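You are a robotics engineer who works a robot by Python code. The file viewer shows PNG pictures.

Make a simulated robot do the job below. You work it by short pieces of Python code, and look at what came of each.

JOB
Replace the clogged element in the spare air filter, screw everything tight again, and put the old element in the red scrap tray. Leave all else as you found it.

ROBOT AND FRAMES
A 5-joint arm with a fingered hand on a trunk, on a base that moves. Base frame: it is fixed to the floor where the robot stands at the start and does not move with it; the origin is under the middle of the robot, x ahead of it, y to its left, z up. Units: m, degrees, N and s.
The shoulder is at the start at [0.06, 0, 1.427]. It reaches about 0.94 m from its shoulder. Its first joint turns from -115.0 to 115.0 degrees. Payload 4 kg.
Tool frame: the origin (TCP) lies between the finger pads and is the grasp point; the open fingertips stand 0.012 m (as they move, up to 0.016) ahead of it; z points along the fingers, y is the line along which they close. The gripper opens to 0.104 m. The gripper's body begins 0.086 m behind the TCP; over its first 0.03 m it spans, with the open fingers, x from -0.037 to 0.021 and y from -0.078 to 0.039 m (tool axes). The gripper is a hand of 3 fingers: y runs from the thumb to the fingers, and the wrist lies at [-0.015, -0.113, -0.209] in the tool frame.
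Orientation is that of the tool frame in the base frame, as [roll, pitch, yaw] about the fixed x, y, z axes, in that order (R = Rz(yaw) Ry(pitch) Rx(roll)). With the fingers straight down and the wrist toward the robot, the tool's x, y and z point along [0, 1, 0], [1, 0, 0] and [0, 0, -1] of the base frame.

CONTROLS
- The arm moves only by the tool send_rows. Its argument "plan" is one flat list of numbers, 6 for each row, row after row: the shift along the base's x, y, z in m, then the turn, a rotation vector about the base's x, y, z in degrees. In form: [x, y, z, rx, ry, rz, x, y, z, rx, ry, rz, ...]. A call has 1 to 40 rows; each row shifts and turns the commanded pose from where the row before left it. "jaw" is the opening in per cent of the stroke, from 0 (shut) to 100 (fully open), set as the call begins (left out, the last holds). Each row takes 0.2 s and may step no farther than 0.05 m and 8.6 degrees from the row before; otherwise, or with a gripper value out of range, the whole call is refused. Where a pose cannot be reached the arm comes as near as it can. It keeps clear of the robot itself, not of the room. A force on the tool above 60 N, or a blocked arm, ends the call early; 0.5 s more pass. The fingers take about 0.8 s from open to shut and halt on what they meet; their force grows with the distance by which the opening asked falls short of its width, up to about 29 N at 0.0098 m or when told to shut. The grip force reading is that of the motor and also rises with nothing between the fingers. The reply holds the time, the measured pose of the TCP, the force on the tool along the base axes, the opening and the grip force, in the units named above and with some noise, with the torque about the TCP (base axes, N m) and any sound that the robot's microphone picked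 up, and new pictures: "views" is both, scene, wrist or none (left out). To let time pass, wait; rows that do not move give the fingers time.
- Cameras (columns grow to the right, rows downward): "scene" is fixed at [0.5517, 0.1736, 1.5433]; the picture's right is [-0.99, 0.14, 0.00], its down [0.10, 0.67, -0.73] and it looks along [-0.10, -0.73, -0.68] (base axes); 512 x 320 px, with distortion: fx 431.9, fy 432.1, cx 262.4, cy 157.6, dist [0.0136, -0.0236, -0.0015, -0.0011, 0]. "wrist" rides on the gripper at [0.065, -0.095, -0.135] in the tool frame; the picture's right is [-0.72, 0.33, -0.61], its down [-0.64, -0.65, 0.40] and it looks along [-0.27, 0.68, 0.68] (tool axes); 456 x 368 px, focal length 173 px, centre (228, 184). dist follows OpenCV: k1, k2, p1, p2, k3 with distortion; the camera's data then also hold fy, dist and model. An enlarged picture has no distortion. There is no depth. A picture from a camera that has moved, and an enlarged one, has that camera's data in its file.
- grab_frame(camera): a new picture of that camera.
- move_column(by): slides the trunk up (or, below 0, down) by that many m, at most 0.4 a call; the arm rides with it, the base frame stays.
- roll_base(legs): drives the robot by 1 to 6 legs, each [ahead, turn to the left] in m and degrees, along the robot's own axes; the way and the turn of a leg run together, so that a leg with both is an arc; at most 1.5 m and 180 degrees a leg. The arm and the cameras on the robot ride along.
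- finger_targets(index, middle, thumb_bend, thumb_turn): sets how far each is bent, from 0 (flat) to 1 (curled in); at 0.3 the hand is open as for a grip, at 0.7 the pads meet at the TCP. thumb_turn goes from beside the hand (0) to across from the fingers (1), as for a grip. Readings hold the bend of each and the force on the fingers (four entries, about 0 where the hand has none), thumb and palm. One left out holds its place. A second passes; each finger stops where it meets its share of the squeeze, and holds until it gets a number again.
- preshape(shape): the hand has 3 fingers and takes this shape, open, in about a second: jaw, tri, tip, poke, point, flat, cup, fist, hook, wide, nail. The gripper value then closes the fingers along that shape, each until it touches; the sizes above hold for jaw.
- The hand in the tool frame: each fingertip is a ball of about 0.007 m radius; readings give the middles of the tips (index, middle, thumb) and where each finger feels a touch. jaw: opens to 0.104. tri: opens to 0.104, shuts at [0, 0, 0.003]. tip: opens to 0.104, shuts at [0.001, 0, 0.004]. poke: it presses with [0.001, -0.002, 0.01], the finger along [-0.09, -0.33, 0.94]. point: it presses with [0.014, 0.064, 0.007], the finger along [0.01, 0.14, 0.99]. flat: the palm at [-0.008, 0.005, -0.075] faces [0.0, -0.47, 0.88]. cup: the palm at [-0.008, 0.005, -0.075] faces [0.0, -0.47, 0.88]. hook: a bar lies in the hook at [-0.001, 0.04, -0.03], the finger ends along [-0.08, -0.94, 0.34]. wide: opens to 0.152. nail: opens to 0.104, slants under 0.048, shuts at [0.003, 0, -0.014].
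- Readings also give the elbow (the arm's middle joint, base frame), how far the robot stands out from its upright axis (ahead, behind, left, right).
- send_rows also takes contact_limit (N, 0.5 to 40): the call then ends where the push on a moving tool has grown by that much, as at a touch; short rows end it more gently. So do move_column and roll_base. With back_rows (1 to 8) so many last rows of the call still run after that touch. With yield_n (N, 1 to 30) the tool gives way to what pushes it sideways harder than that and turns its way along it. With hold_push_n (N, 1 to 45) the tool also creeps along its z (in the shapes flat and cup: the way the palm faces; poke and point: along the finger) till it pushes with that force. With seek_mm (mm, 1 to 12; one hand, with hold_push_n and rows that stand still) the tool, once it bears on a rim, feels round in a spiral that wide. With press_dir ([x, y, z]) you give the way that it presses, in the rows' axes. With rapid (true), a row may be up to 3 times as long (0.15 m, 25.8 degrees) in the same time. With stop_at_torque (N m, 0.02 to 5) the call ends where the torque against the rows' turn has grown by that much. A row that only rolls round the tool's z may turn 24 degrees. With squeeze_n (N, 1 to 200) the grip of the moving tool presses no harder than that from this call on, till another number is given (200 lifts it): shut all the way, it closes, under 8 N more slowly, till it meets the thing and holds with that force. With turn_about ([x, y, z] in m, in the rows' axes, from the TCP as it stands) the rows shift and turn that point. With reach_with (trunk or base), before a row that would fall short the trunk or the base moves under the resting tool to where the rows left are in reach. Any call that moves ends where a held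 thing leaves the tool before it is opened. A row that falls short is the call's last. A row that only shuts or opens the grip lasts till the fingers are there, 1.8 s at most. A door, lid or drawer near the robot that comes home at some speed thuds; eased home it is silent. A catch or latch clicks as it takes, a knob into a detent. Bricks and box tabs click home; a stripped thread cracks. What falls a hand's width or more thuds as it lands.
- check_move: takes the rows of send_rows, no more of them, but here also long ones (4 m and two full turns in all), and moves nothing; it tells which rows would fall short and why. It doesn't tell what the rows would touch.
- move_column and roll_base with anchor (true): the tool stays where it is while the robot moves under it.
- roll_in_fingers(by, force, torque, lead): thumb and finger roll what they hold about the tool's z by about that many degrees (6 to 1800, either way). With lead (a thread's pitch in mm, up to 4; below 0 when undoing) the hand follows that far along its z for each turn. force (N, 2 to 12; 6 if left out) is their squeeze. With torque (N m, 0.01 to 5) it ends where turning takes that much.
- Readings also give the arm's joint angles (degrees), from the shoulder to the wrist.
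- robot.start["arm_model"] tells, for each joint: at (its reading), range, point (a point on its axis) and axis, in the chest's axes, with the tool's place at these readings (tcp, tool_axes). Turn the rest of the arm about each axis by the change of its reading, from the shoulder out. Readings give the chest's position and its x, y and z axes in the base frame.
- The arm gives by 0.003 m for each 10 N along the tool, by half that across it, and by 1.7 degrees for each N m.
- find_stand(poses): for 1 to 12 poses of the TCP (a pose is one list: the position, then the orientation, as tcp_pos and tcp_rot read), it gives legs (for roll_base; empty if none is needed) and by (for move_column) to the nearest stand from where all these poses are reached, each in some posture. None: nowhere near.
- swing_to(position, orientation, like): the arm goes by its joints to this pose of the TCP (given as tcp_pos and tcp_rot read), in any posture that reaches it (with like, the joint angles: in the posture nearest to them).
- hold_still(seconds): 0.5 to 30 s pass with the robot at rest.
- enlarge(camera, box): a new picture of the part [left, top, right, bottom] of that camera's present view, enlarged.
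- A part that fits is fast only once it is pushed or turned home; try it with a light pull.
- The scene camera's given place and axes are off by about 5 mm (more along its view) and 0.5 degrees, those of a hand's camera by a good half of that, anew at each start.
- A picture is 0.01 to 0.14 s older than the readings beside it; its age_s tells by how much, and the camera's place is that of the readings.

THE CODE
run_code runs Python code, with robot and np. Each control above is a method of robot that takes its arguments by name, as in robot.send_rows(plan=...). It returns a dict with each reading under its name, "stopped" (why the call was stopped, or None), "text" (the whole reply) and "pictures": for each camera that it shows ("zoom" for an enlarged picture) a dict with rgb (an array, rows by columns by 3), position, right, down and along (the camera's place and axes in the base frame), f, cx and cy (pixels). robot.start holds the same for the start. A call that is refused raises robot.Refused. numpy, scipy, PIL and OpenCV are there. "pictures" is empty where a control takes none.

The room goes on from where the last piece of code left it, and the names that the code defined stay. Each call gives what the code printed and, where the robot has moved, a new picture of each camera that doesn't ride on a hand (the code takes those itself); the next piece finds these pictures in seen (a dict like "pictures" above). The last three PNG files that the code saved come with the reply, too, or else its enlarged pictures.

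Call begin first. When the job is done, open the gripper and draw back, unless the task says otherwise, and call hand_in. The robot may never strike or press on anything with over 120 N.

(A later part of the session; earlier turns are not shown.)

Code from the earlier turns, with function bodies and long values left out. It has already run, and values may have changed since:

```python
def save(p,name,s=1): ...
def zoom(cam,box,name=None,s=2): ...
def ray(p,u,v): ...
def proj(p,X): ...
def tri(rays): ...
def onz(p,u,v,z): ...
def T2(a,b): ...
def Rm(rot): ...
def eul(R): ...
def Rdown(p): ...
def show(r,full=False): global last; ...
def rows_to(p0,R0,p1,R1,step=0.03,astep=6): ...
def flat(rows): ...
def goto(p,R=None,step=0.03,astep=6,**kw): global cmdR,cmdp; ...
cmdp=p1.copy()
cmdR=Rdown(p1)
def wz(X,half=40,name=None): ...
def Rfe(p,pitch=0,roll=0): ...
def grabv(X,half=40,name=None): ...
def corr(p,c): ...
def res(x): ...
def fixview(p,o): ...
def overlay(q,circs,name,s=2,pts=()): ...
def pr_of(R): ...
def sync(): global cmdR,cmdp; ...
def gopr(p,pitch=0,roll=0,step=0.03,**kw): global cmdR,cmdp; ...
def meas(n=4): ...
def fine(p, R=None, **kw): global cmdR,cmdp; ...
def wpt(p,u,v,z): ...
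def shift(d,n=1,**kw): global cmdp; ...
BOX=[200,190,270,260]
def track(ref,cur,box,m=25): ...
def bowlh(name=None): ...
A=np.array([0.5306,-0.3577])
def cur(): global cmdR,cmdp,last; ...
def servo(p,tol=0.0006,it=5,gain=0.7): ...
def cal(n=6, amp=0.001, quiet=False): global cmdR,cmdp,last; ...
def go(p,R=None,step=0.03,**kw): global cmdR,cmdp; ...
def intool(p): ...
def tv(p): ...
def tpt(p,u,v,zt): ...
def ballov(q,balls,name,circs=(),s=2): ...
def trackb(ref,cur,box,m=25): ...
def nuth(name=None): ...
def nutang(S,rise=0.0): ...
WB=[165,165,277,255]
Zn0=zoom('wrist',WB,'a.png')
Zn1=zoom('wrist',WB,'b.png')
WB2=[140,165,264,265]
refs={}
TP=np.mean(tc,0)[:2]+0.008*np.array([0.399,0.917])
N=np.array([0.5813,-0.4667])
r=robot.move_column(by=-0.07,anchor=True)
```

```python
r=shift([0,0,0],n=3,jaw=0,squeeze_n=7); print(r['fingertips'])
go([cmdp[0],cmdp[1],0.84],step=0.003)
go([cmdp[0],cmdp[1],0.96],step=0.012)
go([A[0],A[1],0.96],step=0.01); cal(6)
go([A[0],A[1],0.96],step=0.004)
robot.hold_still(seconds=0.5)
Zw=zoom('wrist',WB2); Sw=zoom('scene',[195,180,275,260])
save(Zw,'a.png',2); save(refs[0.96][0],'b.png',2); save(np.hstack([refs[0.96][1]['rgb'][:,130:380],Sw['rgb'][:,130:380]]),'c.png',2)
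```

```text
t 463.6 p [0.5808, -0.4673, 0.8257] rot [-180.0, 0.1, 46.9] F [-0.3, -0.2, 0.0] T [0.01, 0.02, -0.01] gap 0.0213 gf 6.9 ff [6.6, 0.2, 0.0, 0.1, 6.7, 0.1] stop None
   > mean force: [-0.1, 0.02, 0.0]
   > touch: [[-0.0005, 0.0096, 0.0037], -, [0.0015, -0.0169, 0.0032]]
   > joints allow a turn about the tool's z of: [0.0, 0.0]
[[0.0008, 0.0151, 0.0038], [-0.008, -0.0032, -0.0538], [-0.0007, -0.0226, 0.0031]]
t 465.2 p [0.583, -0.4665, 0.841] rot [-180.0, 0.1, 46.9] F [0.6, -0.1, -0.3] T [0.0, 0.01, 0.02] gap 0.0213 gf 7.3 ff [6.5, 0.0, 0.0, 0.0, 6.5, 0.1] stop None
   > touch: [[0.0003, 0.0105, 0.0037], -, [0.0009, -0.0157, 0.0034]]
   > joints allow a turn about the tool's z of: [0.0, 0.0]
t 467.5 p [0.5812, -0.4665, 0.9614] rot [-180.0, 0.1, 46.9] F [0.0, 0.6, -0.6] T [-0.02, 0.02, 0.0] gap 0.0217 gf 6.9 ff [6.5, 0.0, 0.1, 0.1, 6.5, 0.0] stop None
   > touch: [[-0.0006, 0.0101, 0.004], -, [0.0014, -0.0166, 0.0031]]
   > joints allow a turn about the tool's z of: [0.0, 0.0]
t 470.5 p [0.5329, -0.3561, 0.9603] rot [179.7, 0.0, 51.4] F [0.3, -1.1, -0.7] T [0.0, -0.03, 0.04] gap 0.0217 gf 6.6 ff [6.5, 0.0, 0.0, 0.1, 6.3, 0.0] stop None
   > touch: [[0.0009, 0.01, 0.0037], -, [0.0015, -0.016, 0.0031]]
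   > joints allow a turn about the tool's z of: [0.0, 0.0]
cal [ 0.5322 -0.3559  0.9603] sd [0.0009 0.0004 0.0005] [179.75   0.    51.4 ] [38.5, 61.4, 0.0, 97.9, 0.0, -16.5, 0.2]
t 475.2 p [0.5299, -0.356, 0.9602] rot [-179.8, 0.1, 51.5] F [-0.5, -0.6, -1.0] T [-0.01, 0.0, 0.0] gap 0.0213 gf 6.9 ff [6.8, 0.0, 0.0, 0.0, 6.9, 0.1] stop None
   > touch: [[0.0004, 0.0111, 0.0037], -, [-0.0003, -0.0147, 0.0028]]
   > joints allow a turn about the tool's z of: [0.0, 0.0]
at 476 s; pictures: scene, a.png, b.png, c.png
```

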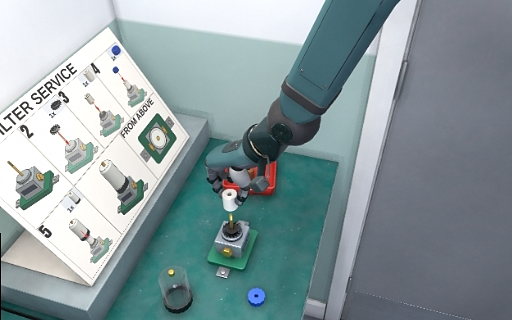

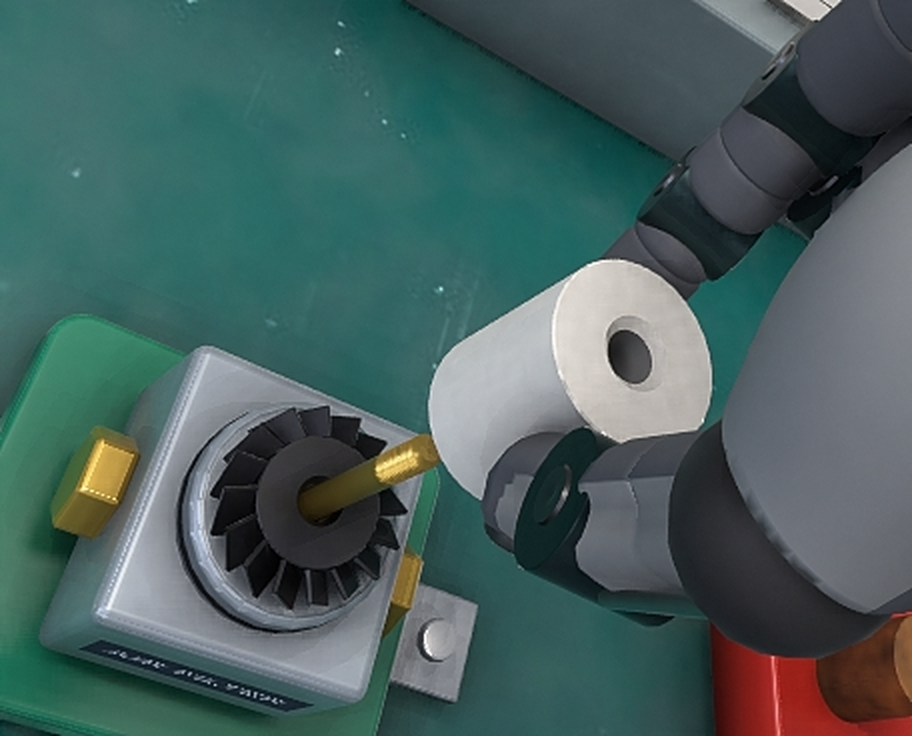

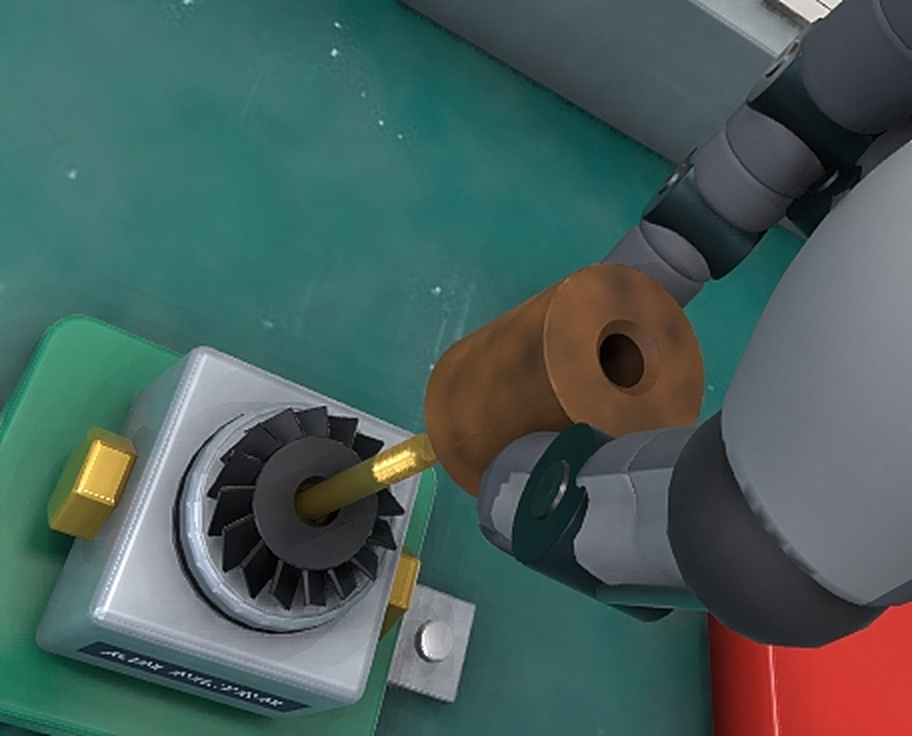

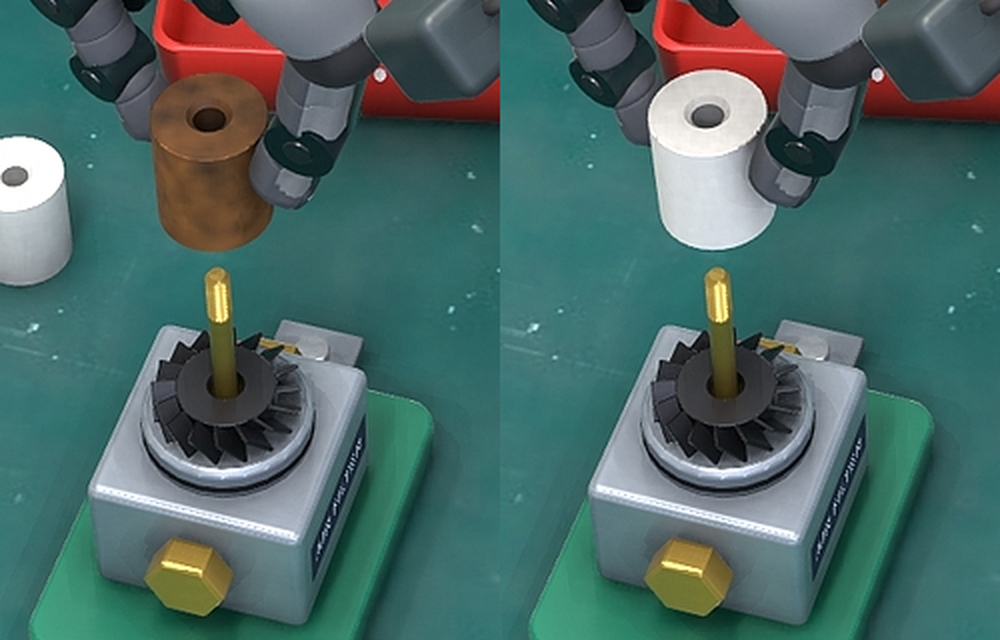

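```python
E=A+0.0003*np.array([0.78,-0.625])
r=go([E[0],E[1],0.942],step=0.003,contact_limit=3)
r=go([E[0],E[1],0.922],step=0.001,contact_limit=3)
zoom('wrist',WB2,'a.png'); zoom('scene',[195,180,275,260],'b.png')
```

```text
t 477.6 p [0.531, -0.3578, 0.9426] rot [-179.8, 0.1, 51.3] F [0.4, -0.7, -0.9] T [0.03, 0.0, 0.0] gap 0.0213 gf 7.5 ff [6.8, 0.0, 0.0, 0.0, 6.9, 0.0] stop None
   > touch: [[-0.0002, 0.0103, 0.0047], -, [0.0001, -0.0147, 0.0034]]
   > joints allow a turn about the tool's z of: [0.0, 0.0]
t 480.9 p [0.5313, -0.3573, 0.9308] rot [-179.9, 0.1, 51.3] F [1.3, -1.3, -0.4] T [-0.01, -0.02, 0.0] gap 0.0213 gf 7.3 ff [7.5, 0.1, 0.1, 0.0, 5.9, 0.0] stop stopped in row 14: the force on the tool changed by as much as was asked; the commanded pose now lies on the row's line, as far along as the tool got
   > touch: [[0.0004, 0.011, 0.0038], -, [0.0005, -0.0145, 0.0023]]
   > joints allow a turn about the tool's z of: [0.0, 0.0]
   > stopped in row 14: the force on the tool changed by as much as was asked; the commanded pose now lies on the row's line, as far along as the tool got
at 481 s; pictures: scene, a.png, b.png
```

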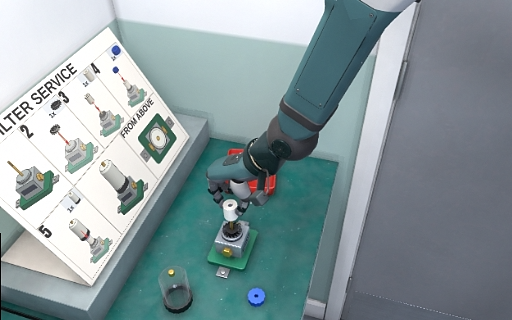

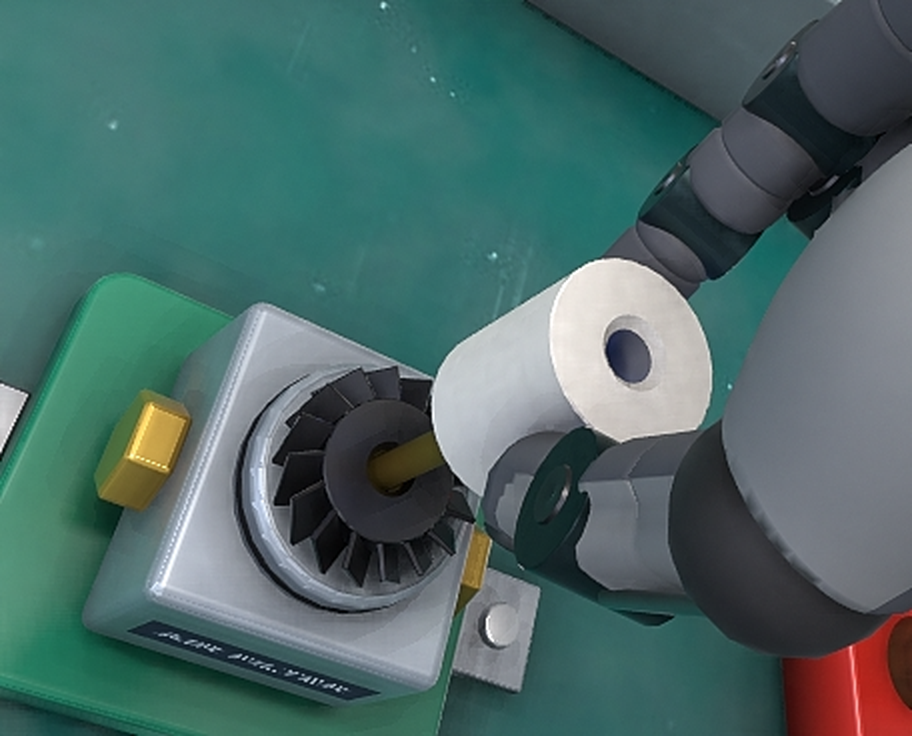

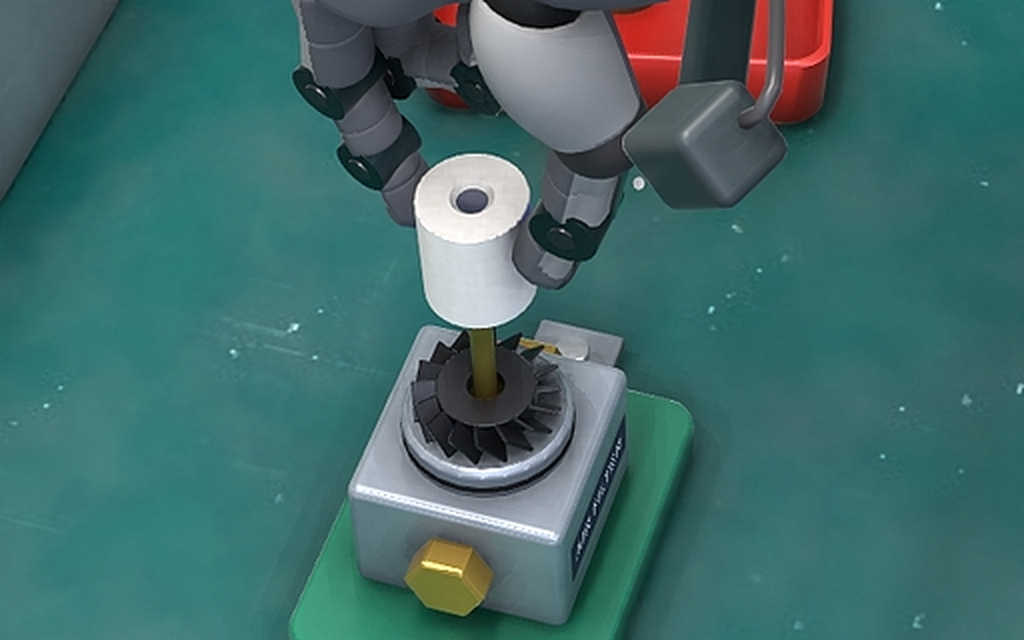

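```python
ey=cmdR[:,1].copy();ex=cmdR[:,0].copy()
go(cmdp+ey*0.0009-ex*0.0005); meas(3)
r=go([cmdp[0],cmdp[1],0.915],step=0.001,contact_limit=4); meas(2)
zoom('wrist',WB2,'a.png'); zoom('scene',[195,180,275,260],'b.png')
```

```text
t 481.6 p [0.531, -0.3579, 0.9314] rot [-179.8, 0.1, 51.3] F [1.1, -1.0, -0.1] T [-0.01, 0.0, -0.01] gap 0.0213 gf 7.2 ff [6.7, 0.1, 0.0, 0.0, 6.5, 0.0] stop None
   > touch: [[0.0001, 0.0109, 0.0039], -, [0.0008, -0.0145, 0.0035]]
   > joints allow a turn about the tool's z of: [0.0, 0.0]
mean p [ 0.531  -0.358   0.9314] sd [0. 0. 0.] rot [-179.8    0.1   51.3] F [ 0.1333 -0.1     0.5667] T [ 0.0067  0.0033 -0.0067] gap 0.0216 tips [[-0.0001, 0.0152, 0.0041], [-0.0083, -0.0015, -0.0583], [-0.0006, -0.0207, 0.0026]] ff [6.6, 0.0, 0.0, 0.1, 6.4, 0.0]
t 486.7 p [0.5316, -0.3588, 0.915] rot [-179.8, 0.1, 51.3] F [1.0, -1.0, -0.6] T [0.01, 0.02, 0.01] gap 0.0217 gf 7.0 ff [6.6, 0.1, 0.1, 0.0, 6.4, 0.0] stop None
   > touch: [[0.0, 0.0116, 0.0043], -, [0.0, -0.015, 0.0031]]
   > joints allow a turn about the tool's z of: [0.0, 0.0]
mean p [ 0.5316 -0.3588  0.9151] sd [0. 0. 0.] rot [-179.8    0.1   51.3] F [-0.25 -0.35  0.6 ] T [ 0.    -0.005 -0.01 ] gap 0.0218 tips [[0.0013, 0.0147, 0.0042], [-0.0083, -0.0015, -0.0583], [-0.0006, -0.0207, 0.0026]] ff [7.4, 0.0, 0.0, 0.0, 6.9, 0.0]
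at 488 s; pictures: scene, a.png, b.png
```

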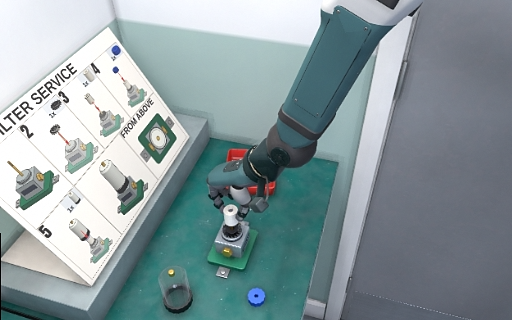

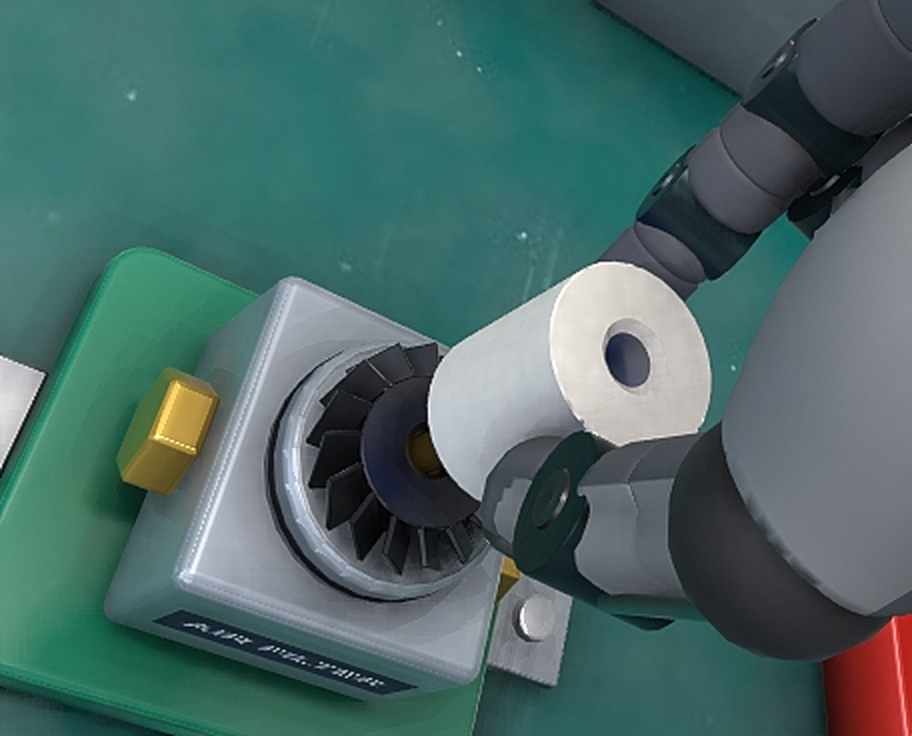

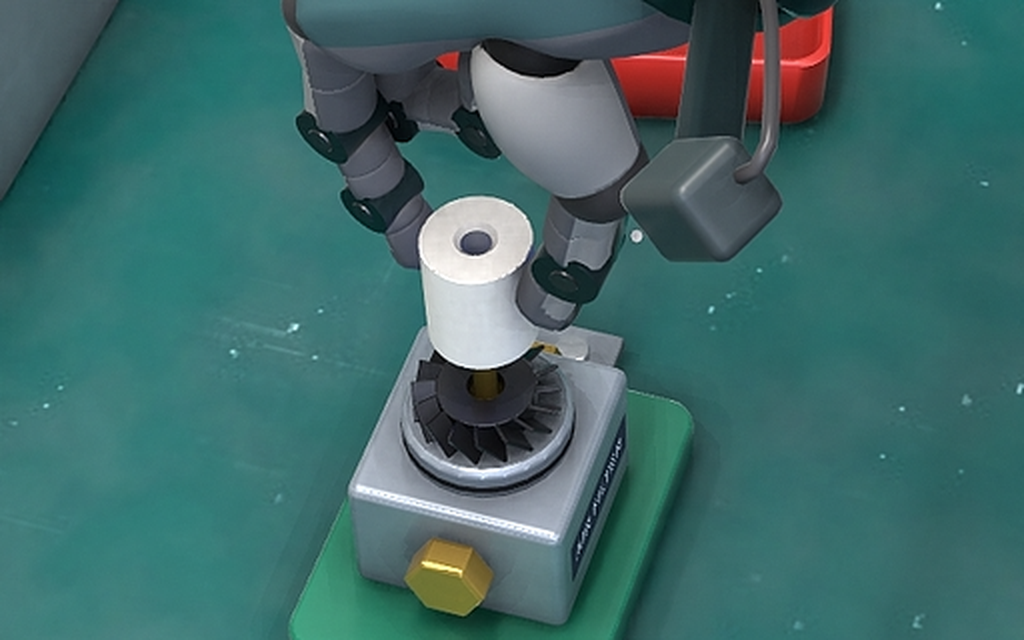

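```python
r=go([cmdp[0],cmdp[1],0.887],step=0.001,contact_limit=3.5); meas(2)
Ein=cmdp.copy(); print(Ein)
zoom('wrist',WB2,'a.png'); zoom('scene',BOX,'b.png')
```

```text
t 493.7 p [0.531, -0.3589, 0.891] rot [-179.8, 0.1, 51.3] F [0.7, 0.4, 2.3] T [-0.02, -0.01, -0.03] gap 0.0226 gf 6.9 ff [7.4, 0.0, 0.0, 0.1, 7.3, 0.0] stop stopped in row 27: the force on the tool changed by as much as was asked; the commanded pose now lies on the row's line, as far along as the tool got
   > touch: [[0.0008, 0.0108, 0.0034], -, [0.0012, -0.0164, 0.0029]]
   > joints allow a turn about the tool's z of: [0.0, 0.0]
   > stopped in row 27: the force on the tool changed by as much as was asked; the commanded pose now lies on the row's line, as far along as the tool got
mean p [ 0.531 -0.359  0.891] sd [0. 0. 0.] rot [-179.8    0.1   51.3] F [-0.55  0.7   1.75] T [ 0.     0.015 -0.015] gap 0.0226 tips [[0.0013, 0.0147, 0.0042], [-0.0083, -0.0015, -0.0583], [0.001, -0.0207, 0.0033]] ff [7.4, 0.1, 0.0, 0.0, 7.3, 0.0]
[ 0.5312 -0.3588  0.891 ]
at 495 s; pictures: scene, a.png, b.png
```

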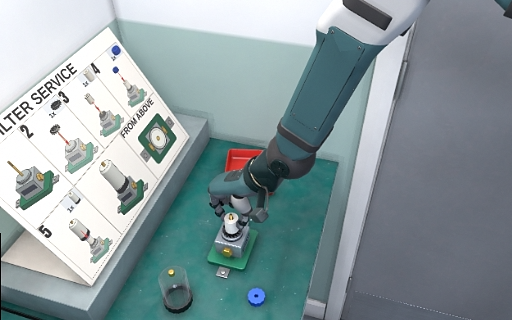

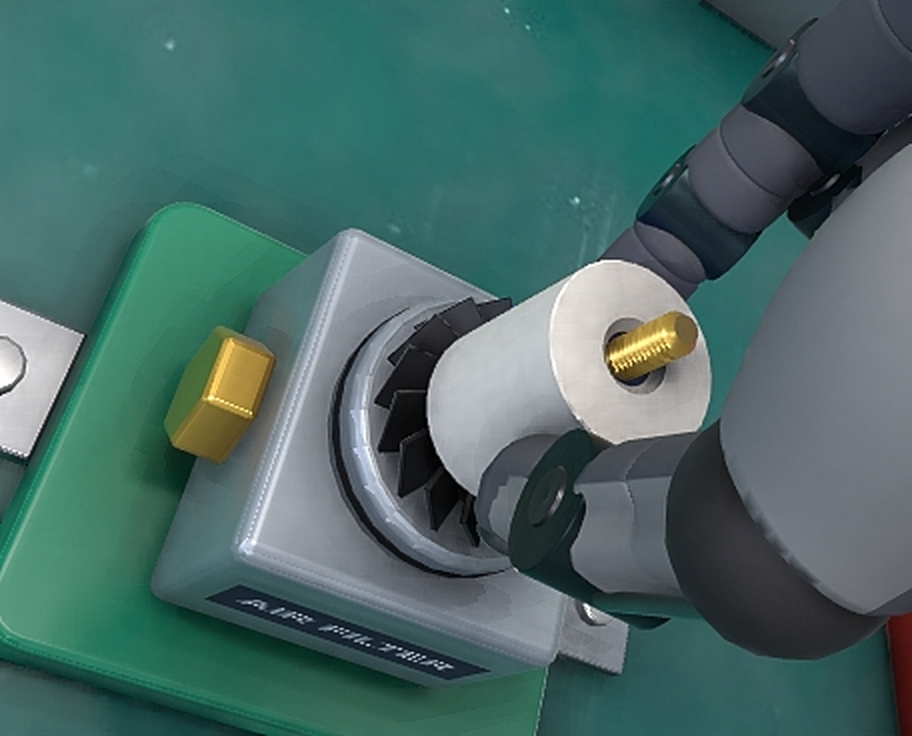

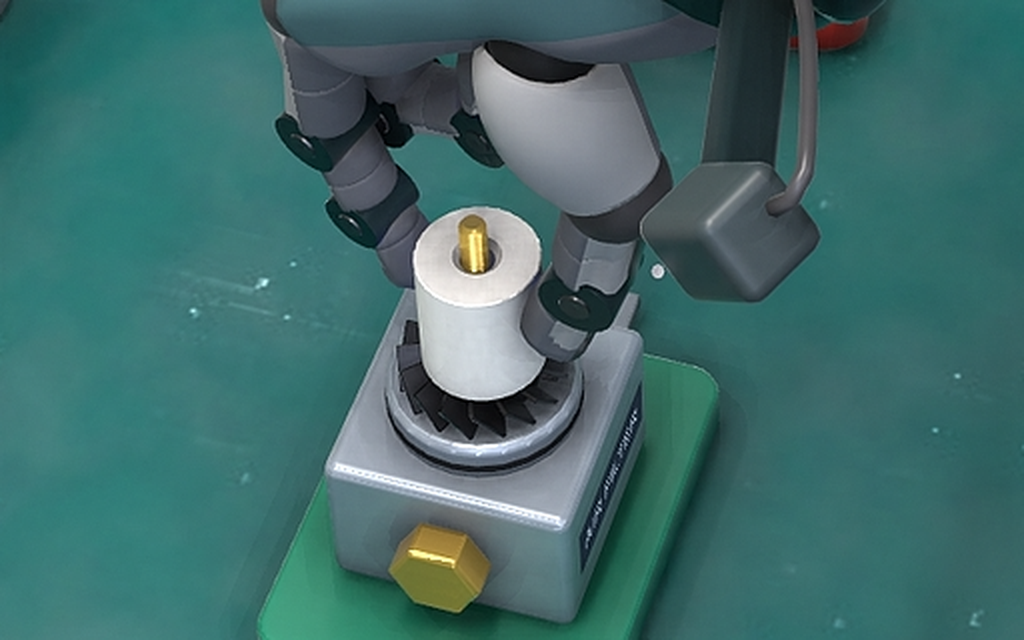

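```python
shift([0,0,0.0006],n=3,jaw=44)
go([cmdp[0],cmdp[1],0.925],step=0.005)
go([cmdp[0],cmdp[1],0.95],step=0.01)
NP=np.array([0.50,-0.2392])
go([NP[0],NP[1],0.95],step=0.015)
go([NP[0],NP[1],0.845],step=0.012); cal(6)
go([NP[0],NP[1],0.8135],step=0.002,contact_limit=2)
zoom('wrist',WB,'a.png'); zoom('scene',[210,260,306,320],'b.png')
```

```text
t 496.2 p [0.5311, -0.359, 0.8909] rot [-179.8, 0.1, 51.3] F [0.4, 0.1, 0.1] T [0.01, 0.0, 0.01] gap 0.0466 gf 0.1 ff [0.1, 0.0, 0.0, 0.0, 0.0, 0.1] stop None
   > joints allow a turn about the tool's z of: [0.0, 0.0]
t 498.0 p [0.5302, -0.359, 0.9252] rot [-179.8, 0.1, 51.3] F [-0.1, 0.3, 0.7] T [-0.01, -0.02, 0.03] gap 0.0466 gf 0.3 ff [0.0, 0.0, 0.0, 0.0, 0.0, 0.0] stop None
   > joints allow a turn about the tool's z of: [0.0, 0.0]
t 498.9 p [0.53, -0.3579, 0.9494] rot [-179.8, 0.1, 51.3] F [0.2, 0.2, 1.0] T [-0.02, -0.01, -0.02] gap 0.0466 gf 0.0 ff [0.0, 0.0, 0.0, 0.0, 0.0, 0.0] stop None
   > joints allow a turn about the tool's z of: [0.0, 0.0]
t 501.1 p [0.4994, -0.24, 0.9497] rot [180.0, 0.2, 59.8] F [0.3, 0.1, -1.0] T [0.01, -0.05, 0.01] gap 0.0466 gf 0.1 ff [0.0, 0.0, 0.1, 0.0, 0.1, 0.0] stop None
   > joints allow a turn about the tool's z of: [0.0, 0.0]
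t 503.3 p [0.4998, -0.2396, 0.8436] rot [-179.9, 0.1, 59.8] F [-0.3, -0.5, 0.5] T [0.02, -0.03, -0.02] gap 0.0466 gf 0.1 ff [0.0, 0.0, 0.0, 0.1, 0.0, 0.0] stop None
   > joints allow a turn about the tool's z of: [0.0, 0.0]
cal [ 0.4998 -0.2393  0.8442] sd [0.0009 0.0009 0.0008] [-179.8833    0.0666   59.7833] [30.2, 75.4, 0.0, 102.8, 0.0, -35.0, 0.0]
t 511.1 p [0.4991, -0.2402, 0.8149] rot [-179.9, 0.0, 59.8] F [0.1, -0.1, 0.0] T [0.01, 0.03, 0.01] gap 0.0466 gf 0.1 ff [0.1, 0.0, 0.0, 0.0, 0.0, 0.0] stop None
   > joints allow a turn about the tool's z of: [0.0, 0.0]
at 511 s; pictures: scene, a.png, b.png
```

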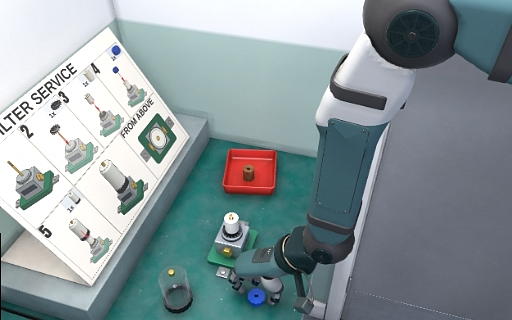

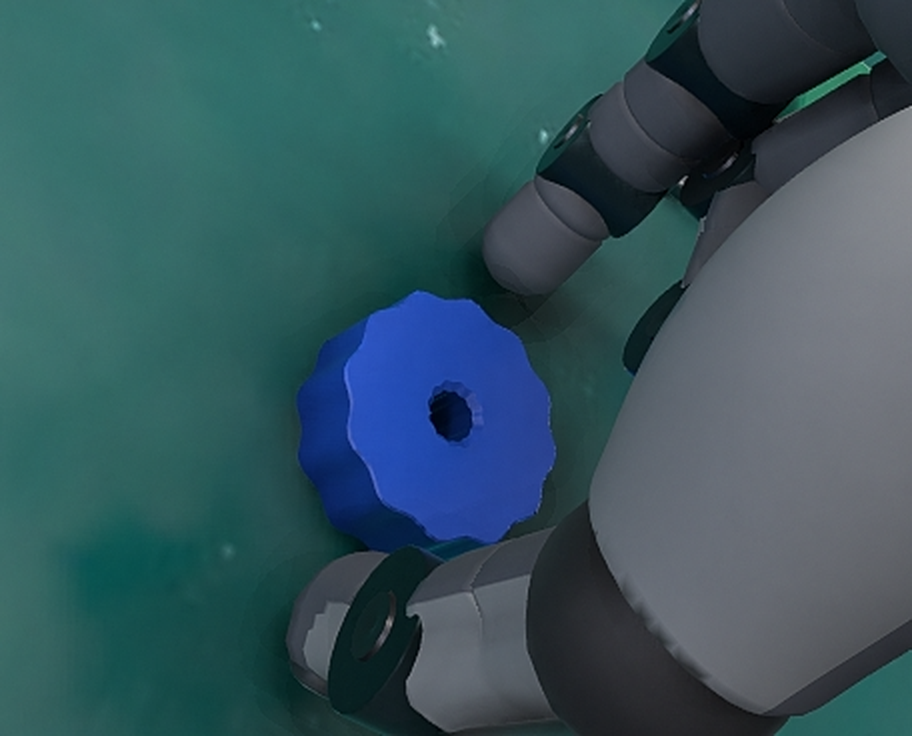

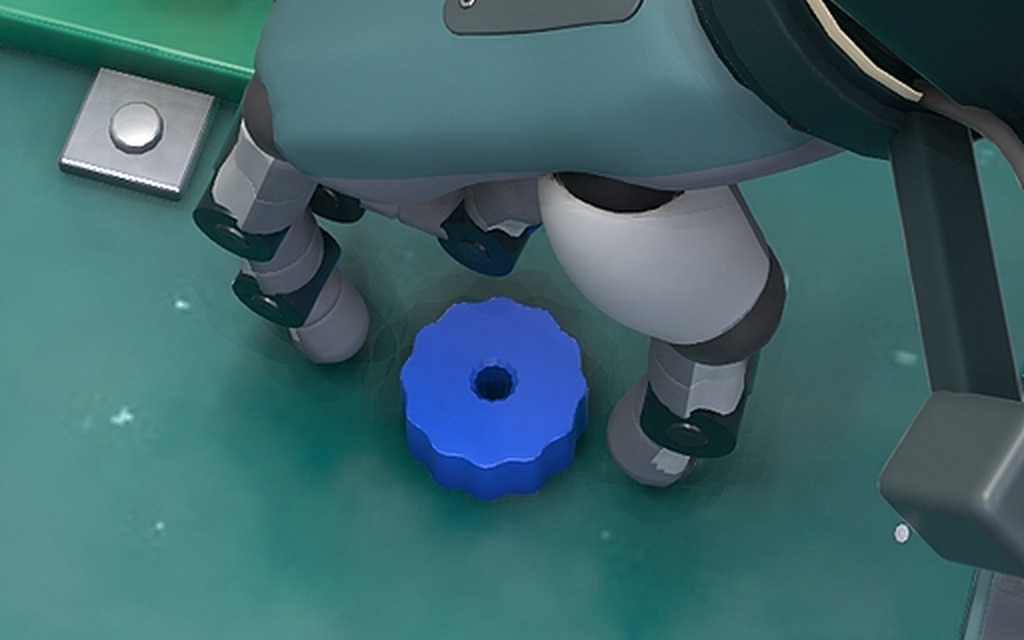

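```python
go([cmdp[0],cmdp[1],0.812],step=0.0008,contact_limit=2)
r=shift([0,0,0],n=3,jaw=0,squeeze_n=8); print(r['fingertips'])
go([cmdp[0],cmdp[1],0.825],step=0.003)
zoom('wrist',WB,'c.png')
go([cmdp[0],cmdp[1],0.95],step=0.015)
A2=np.array([0.5309,-0.3584])
go([A2[0],A2[1],0.95],step=0.012); cal(6)
go([A2[0],A2[1],0.9428],step=0.002); robot.hold_still(seconds=0.5)
Zw=zoom('wrist',WB); Sw=zoom('scene',[195,180,275,260],'b.png')
save(np.hstack([Zn1['rgb'][100:368,20:330],Zw['rgb'][100:368,20:330]]),'a.png',2)
```

```text
t 511.7 p [0.4995, -0.2388, 0.8136] rot [-179.9, 0.0, 59.8] F [-1.0, 0.9, -0.5] T [0.02, 0.0, -0.03] gap 0.0466 gf 0.1 ff [0.1, 0.1, 0.0, 0.1, 0.0, 0.0] stop None
   > joints allow a turn about the tool's z of: [0.0, 0.0]
t 513.4 p [0.4995, -0.2389, 0.8137] rot [-179.9, 0.0, 59.8] F [0.7, 0.4, -0.2] T [-0.02, -0.01, 0.03] gap 0.0291 gf 8.0 ff [6.7, 0.1, 0.0, 0.0, 6.8, 0.0] stop None
   > mean force: [-0.17, 0.23, -0.16]
   > touch: [[-0.0001, 0.0139, 0.0039], -, [-0.0007, -0.0173, 0.0034]]
   > joints allow a turn about the tool's z of: [0.0, 0.0]
[[0.0004, 0.0195, 0.0043], [-0.0092, -0.0046, -0.0514], [-0.0006, -0.0226, 0.0032]]
t 514.8 p [0.4992, -0.2395, 0.825] rot [-180.0, 0.0, 59.8] F [-0.1, 0.3, -0.3] T [0.02, 0.02, 0.01] gap 0.0291 gf 8.1 ff [6.7, 0.0, 0.0, 0.0, 6.8, 0.1] stop None
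   > touch: [[0.0002, 0.0147, 0.0039], -, [-0.0001, -0.0179, 0.0026]]
   > joints allow a turn about the tool's z of: [0.0, 0.0]
t 517.1 p [0.4977, -0.2389, 0.9512] rot [-179.9, 0.1, 59.8] F [-0.5, -0.1, 0.3] T [0.0, 0.0, 0.01] gap 0.0291 gf 7.8 ff [6.7, 0.0, 0.0, 0.1, 6.9, 0.0] stop None
   > touch: [[-0.0001, 0.0141, 0.0047], -, [-0.0003, -0.0185, 0.0032]]
   > joints allow a turn about the tool's z of: [0.0, 0.0]
t 519.9 p [0.5299, -0.3564, 0.9506] rot [-179.7, 0.3, 51.6] F [0.6, 0.3, -0.2] T [-0.02, -0.03, 0.02] gap 0.0302 gf 8.1 ff [7.2, 0.0, 0.0, 0.0, 7.1, 0.0] stop None
   > touch: [[-0.0006, 0.0131, 0.0029], -, [0.0001, -0.0175, 0.0024]]
   > joints allow a turn about the tool's z of: [0.0, 0.0]
cal [ 0.5292 -0.3579  0.9507] sd [0.0007 0.0004 0.0007] [-179.7833    0.3      51.5167] [38.8, 62.7, 0.0, 96.8, 0.0, -16.3, -0.3]
t 525.6 p [0.5312, -0.3596, 0.9421] rot [179.9, 0.0, 51.5] F [0.7, -0.7, 0.2] T [0.01, -0.01, -0.01] gap 0.0302 gf 8.0 ff [7.1, 0.0, 0.0, 0.1, 7.1, 0.1] stop None
   > touch: [[-0.0003, 0.0132, 0.004], -, [0.0003, -0.0165, 0.0017]]
   > joints allow a turn about the tool's z of: [0.0, 0.0]
at 526 s; pictures: scene, c.png, b.png, a.png
```

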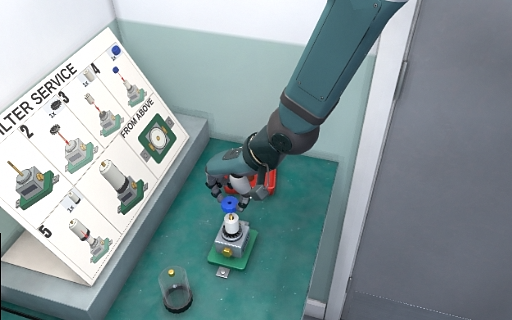

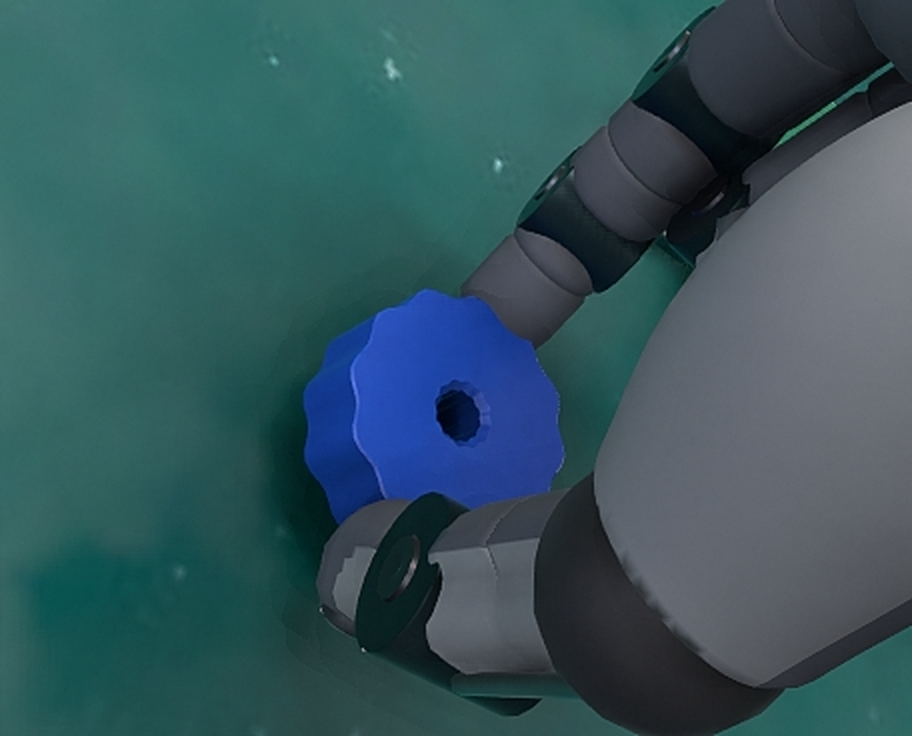

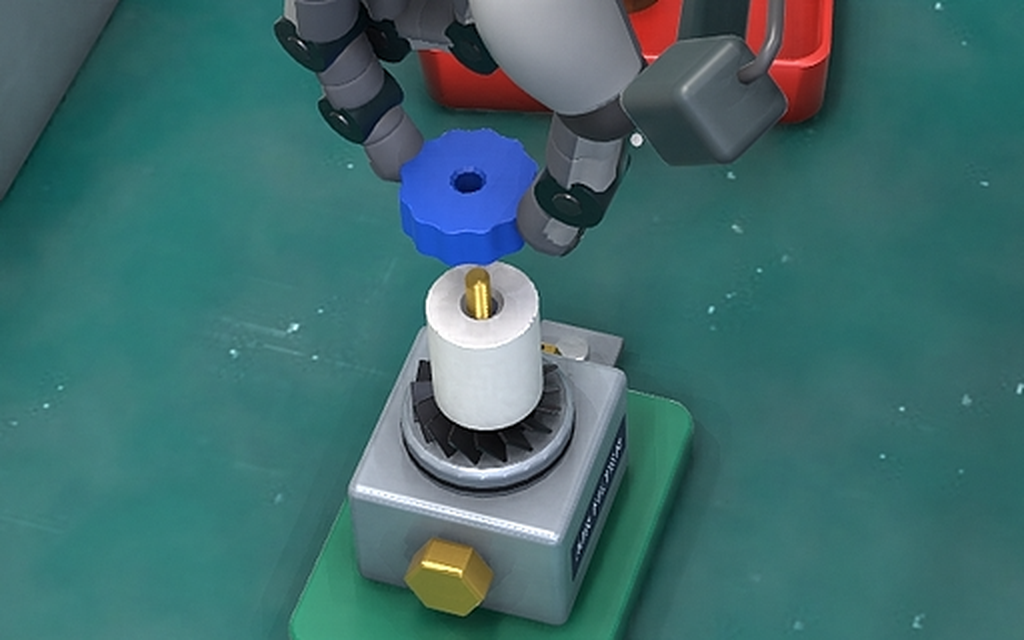

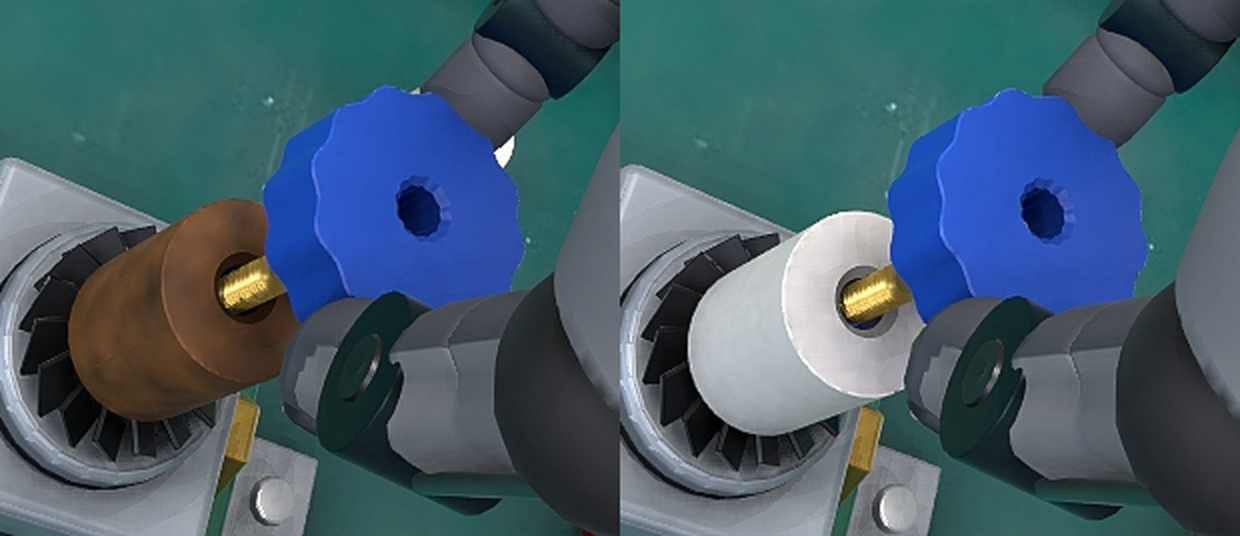

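```python
go([cmdp[0]-0.0008,cmdp[1]-0.0002,0.927],step=0.002,contact_limit=2.5)
robot.hold_still(seconds=0.5)
zoom('scene',BOX,'c.png')
r=go([cmdp[0],cmdp[1],0.909],step=0.0007,contact_limit=3); meas(3)
Zw=zoom('wrist',WB); nuth('b.png')
save(np.hstack([Zn0['rgb'][100:368,20:330],Zw['rgb'][100:368,20:330]]),'a.png',2)
```

```text
t 528.0 p [0.5305, -0.3588, 0.9267] rot [179.9, 0.0, 51.2] F [0.0, -0.6, 0.2] T [0.01, -0.02, 0.02] gap 0.0296 gf 7.7 ff [6.7, 0.0, 0.0, 0.1, 6.5, 0.1] stop None
   > touch: [[-0.0002, 0.0152, 0.004], -, [0.0001, -0.0176, 0.0024]]
   > joints allow a turn about the tool's z of: [0.0, 0.0]
t 533.0 p [0.5312, -0.3582, 0.9148] rot [179.9, 0.0, 51.2] F [1.0, 0.7, -2.0] T [-0.03, 0.02, -0.01] gap 0.0292 gf 8.0 ff [6.6, 0.0, 0.0, 0.1, 6.8, 0.0] stop stopped in row 20: the force on the tool changed by as much as was asked; the commanded pose now lies on the row's line, as far along as the tool got
   > touch: [[-0.0004, 0.0147, 0.0037], -, [0.0003, -0.0172, 0.0012]]
   > joints allow a turn about the tool's z of: [0.0, 0.0]
   > stopped in row 20: the force on the tool changed by as much as was asked; the commanded pose now lies on the row's line, as far along as the tool got
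mean p [ 0.5312 -0.3584  0.915 ] sd [0.     0.0001 0.0002] rot [179.8333   0.      51.2   ] F [ 0.3667  0.8    -1.2   ] T [-0.0333 -0.0133  0.0033] gap 0.0271 tips [[-0.0001, 0.0191, 0.0047], [-0.0084, -0.0013, -0.0593], [0.0, -0.0234, 0.0032]] ff [6.6, 0.1, 0.0, 0.0, 6.5, 0.1]
nut rise mm 2.42  side px 0.02  q 0.75
at 534 s; pictures: scene, c.png, b.png, a.png
```

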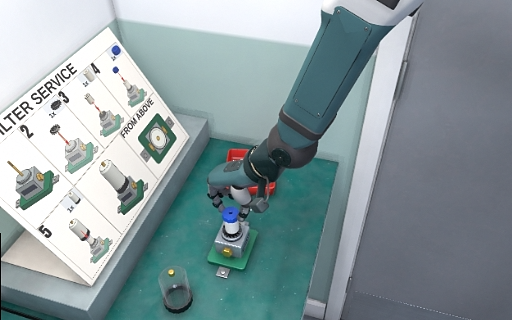

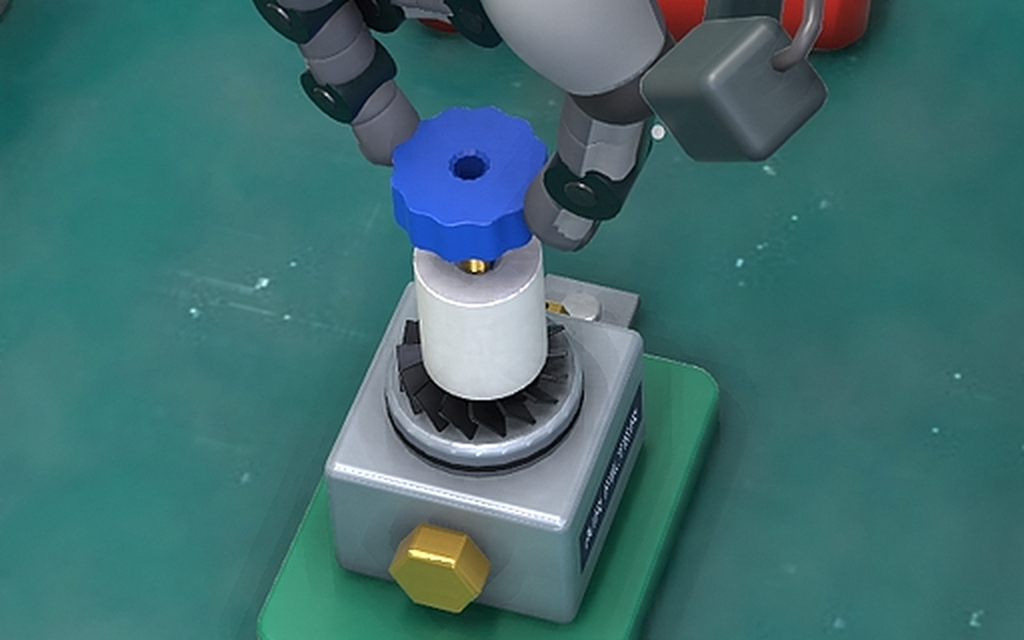

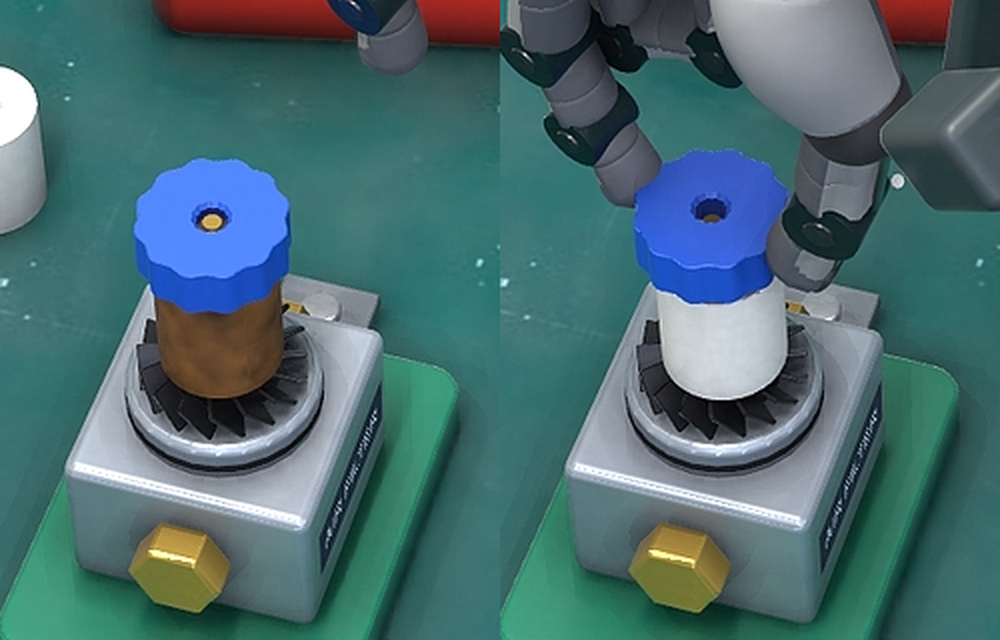

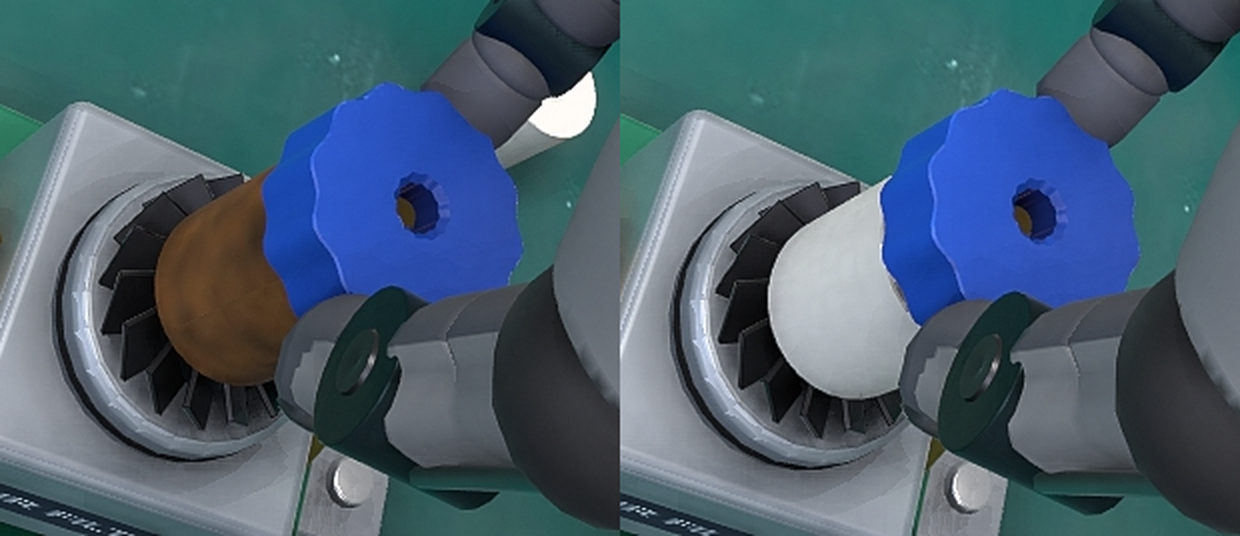

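```python
shift([0,0,0],n=2,jaw=42,squeeze_n=200); nuth()
cal(4)
go([A[0],A[1],0.912],step=0.001); nuth()
for i in range(2):
    r=robot.roll_in_fingers(by=130,force=5); show(r); h=nuth('b.png')
    if r['stopped']: break
    robot.send_rows(plan=[0,0,-0.0005,0,0,0])
Z=zoom('wrist',WB,'a.png')
```

```text
t 535.6 p [0.531, -0.3586, 0.9153] rot [179.9, 0.0, 51.2] F [0.1, -0.9, 0.9] T [-0.01, 0.0, 0.0] gap 0.0441 gf 0.1 ff [0.0, 0.0, 0.0, 0.1, 0.0, 0.0] stop None
   > mean force: [0.22, 0.32, 0.07]
   > joints allow a turn about the tool's z of: [0.0, 0.0]
nut rise mm 2.66  side px -0.07  q 0.95
cal [ 0.5308 -0.3587  0.9143] sd [0.0005 0.0003 0.0005] [179.9   0.   51.2] [38.8, 68.4, 0.0, 93.0, 0.0, -18.5, 0.1]
t 539.3 p [0.53, -0.3565, 0.9126] rot [179.9, -0.1, 51.2] F [0.5, 0.5, 0.2] T [0.01, -0.02, 0.01] gap 0.0447 gf 0.0 ff [0.0, 0.0, 0.1, 0.0, 0.0, 0.0] stop None
   > joints allow a turn about the tool's z of: [0.0, 0.0]
nut rise mm 2.66  side px -0.07  q 0.95
t 552.4 p [0.5301, -0.3566, 0.9125] rot [179.9, -0.1, 51.2] F [0.8, -0.4, -0.1] T [0.0, -0.02, -0.02] gap 0.0298 gf 0.1 ff [0.0, 0.1, 0.1, 0.0, 0.1, 0.1] stop None
   > mean force: [0.49, -0.5, -0.04]
   > fingers rolled: 130.0
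   > strokes: 5
nut rise mm 2.09  side px -0.39  q 0.93
t 563.7 p [0.5307, -0.3568, 0.9121] rot [179.9, -0.1, 51.2] F [0.1, 0.8, -0.4] T [-0.01, -0.01, 0.01] gap 0.0327 gf 0.0 ff [0.0, 0.0, 0.1, 0.1, 0.0, 0.0] stop None
   > mean force: [0.25, 0.14, 0.48]
   > fingers rolled: 127.0
   > strokes: 4
nut rise mm 1.61  side px -0.19  q 0.96
at 564 s; pictures: scene, b.png, a.png
```

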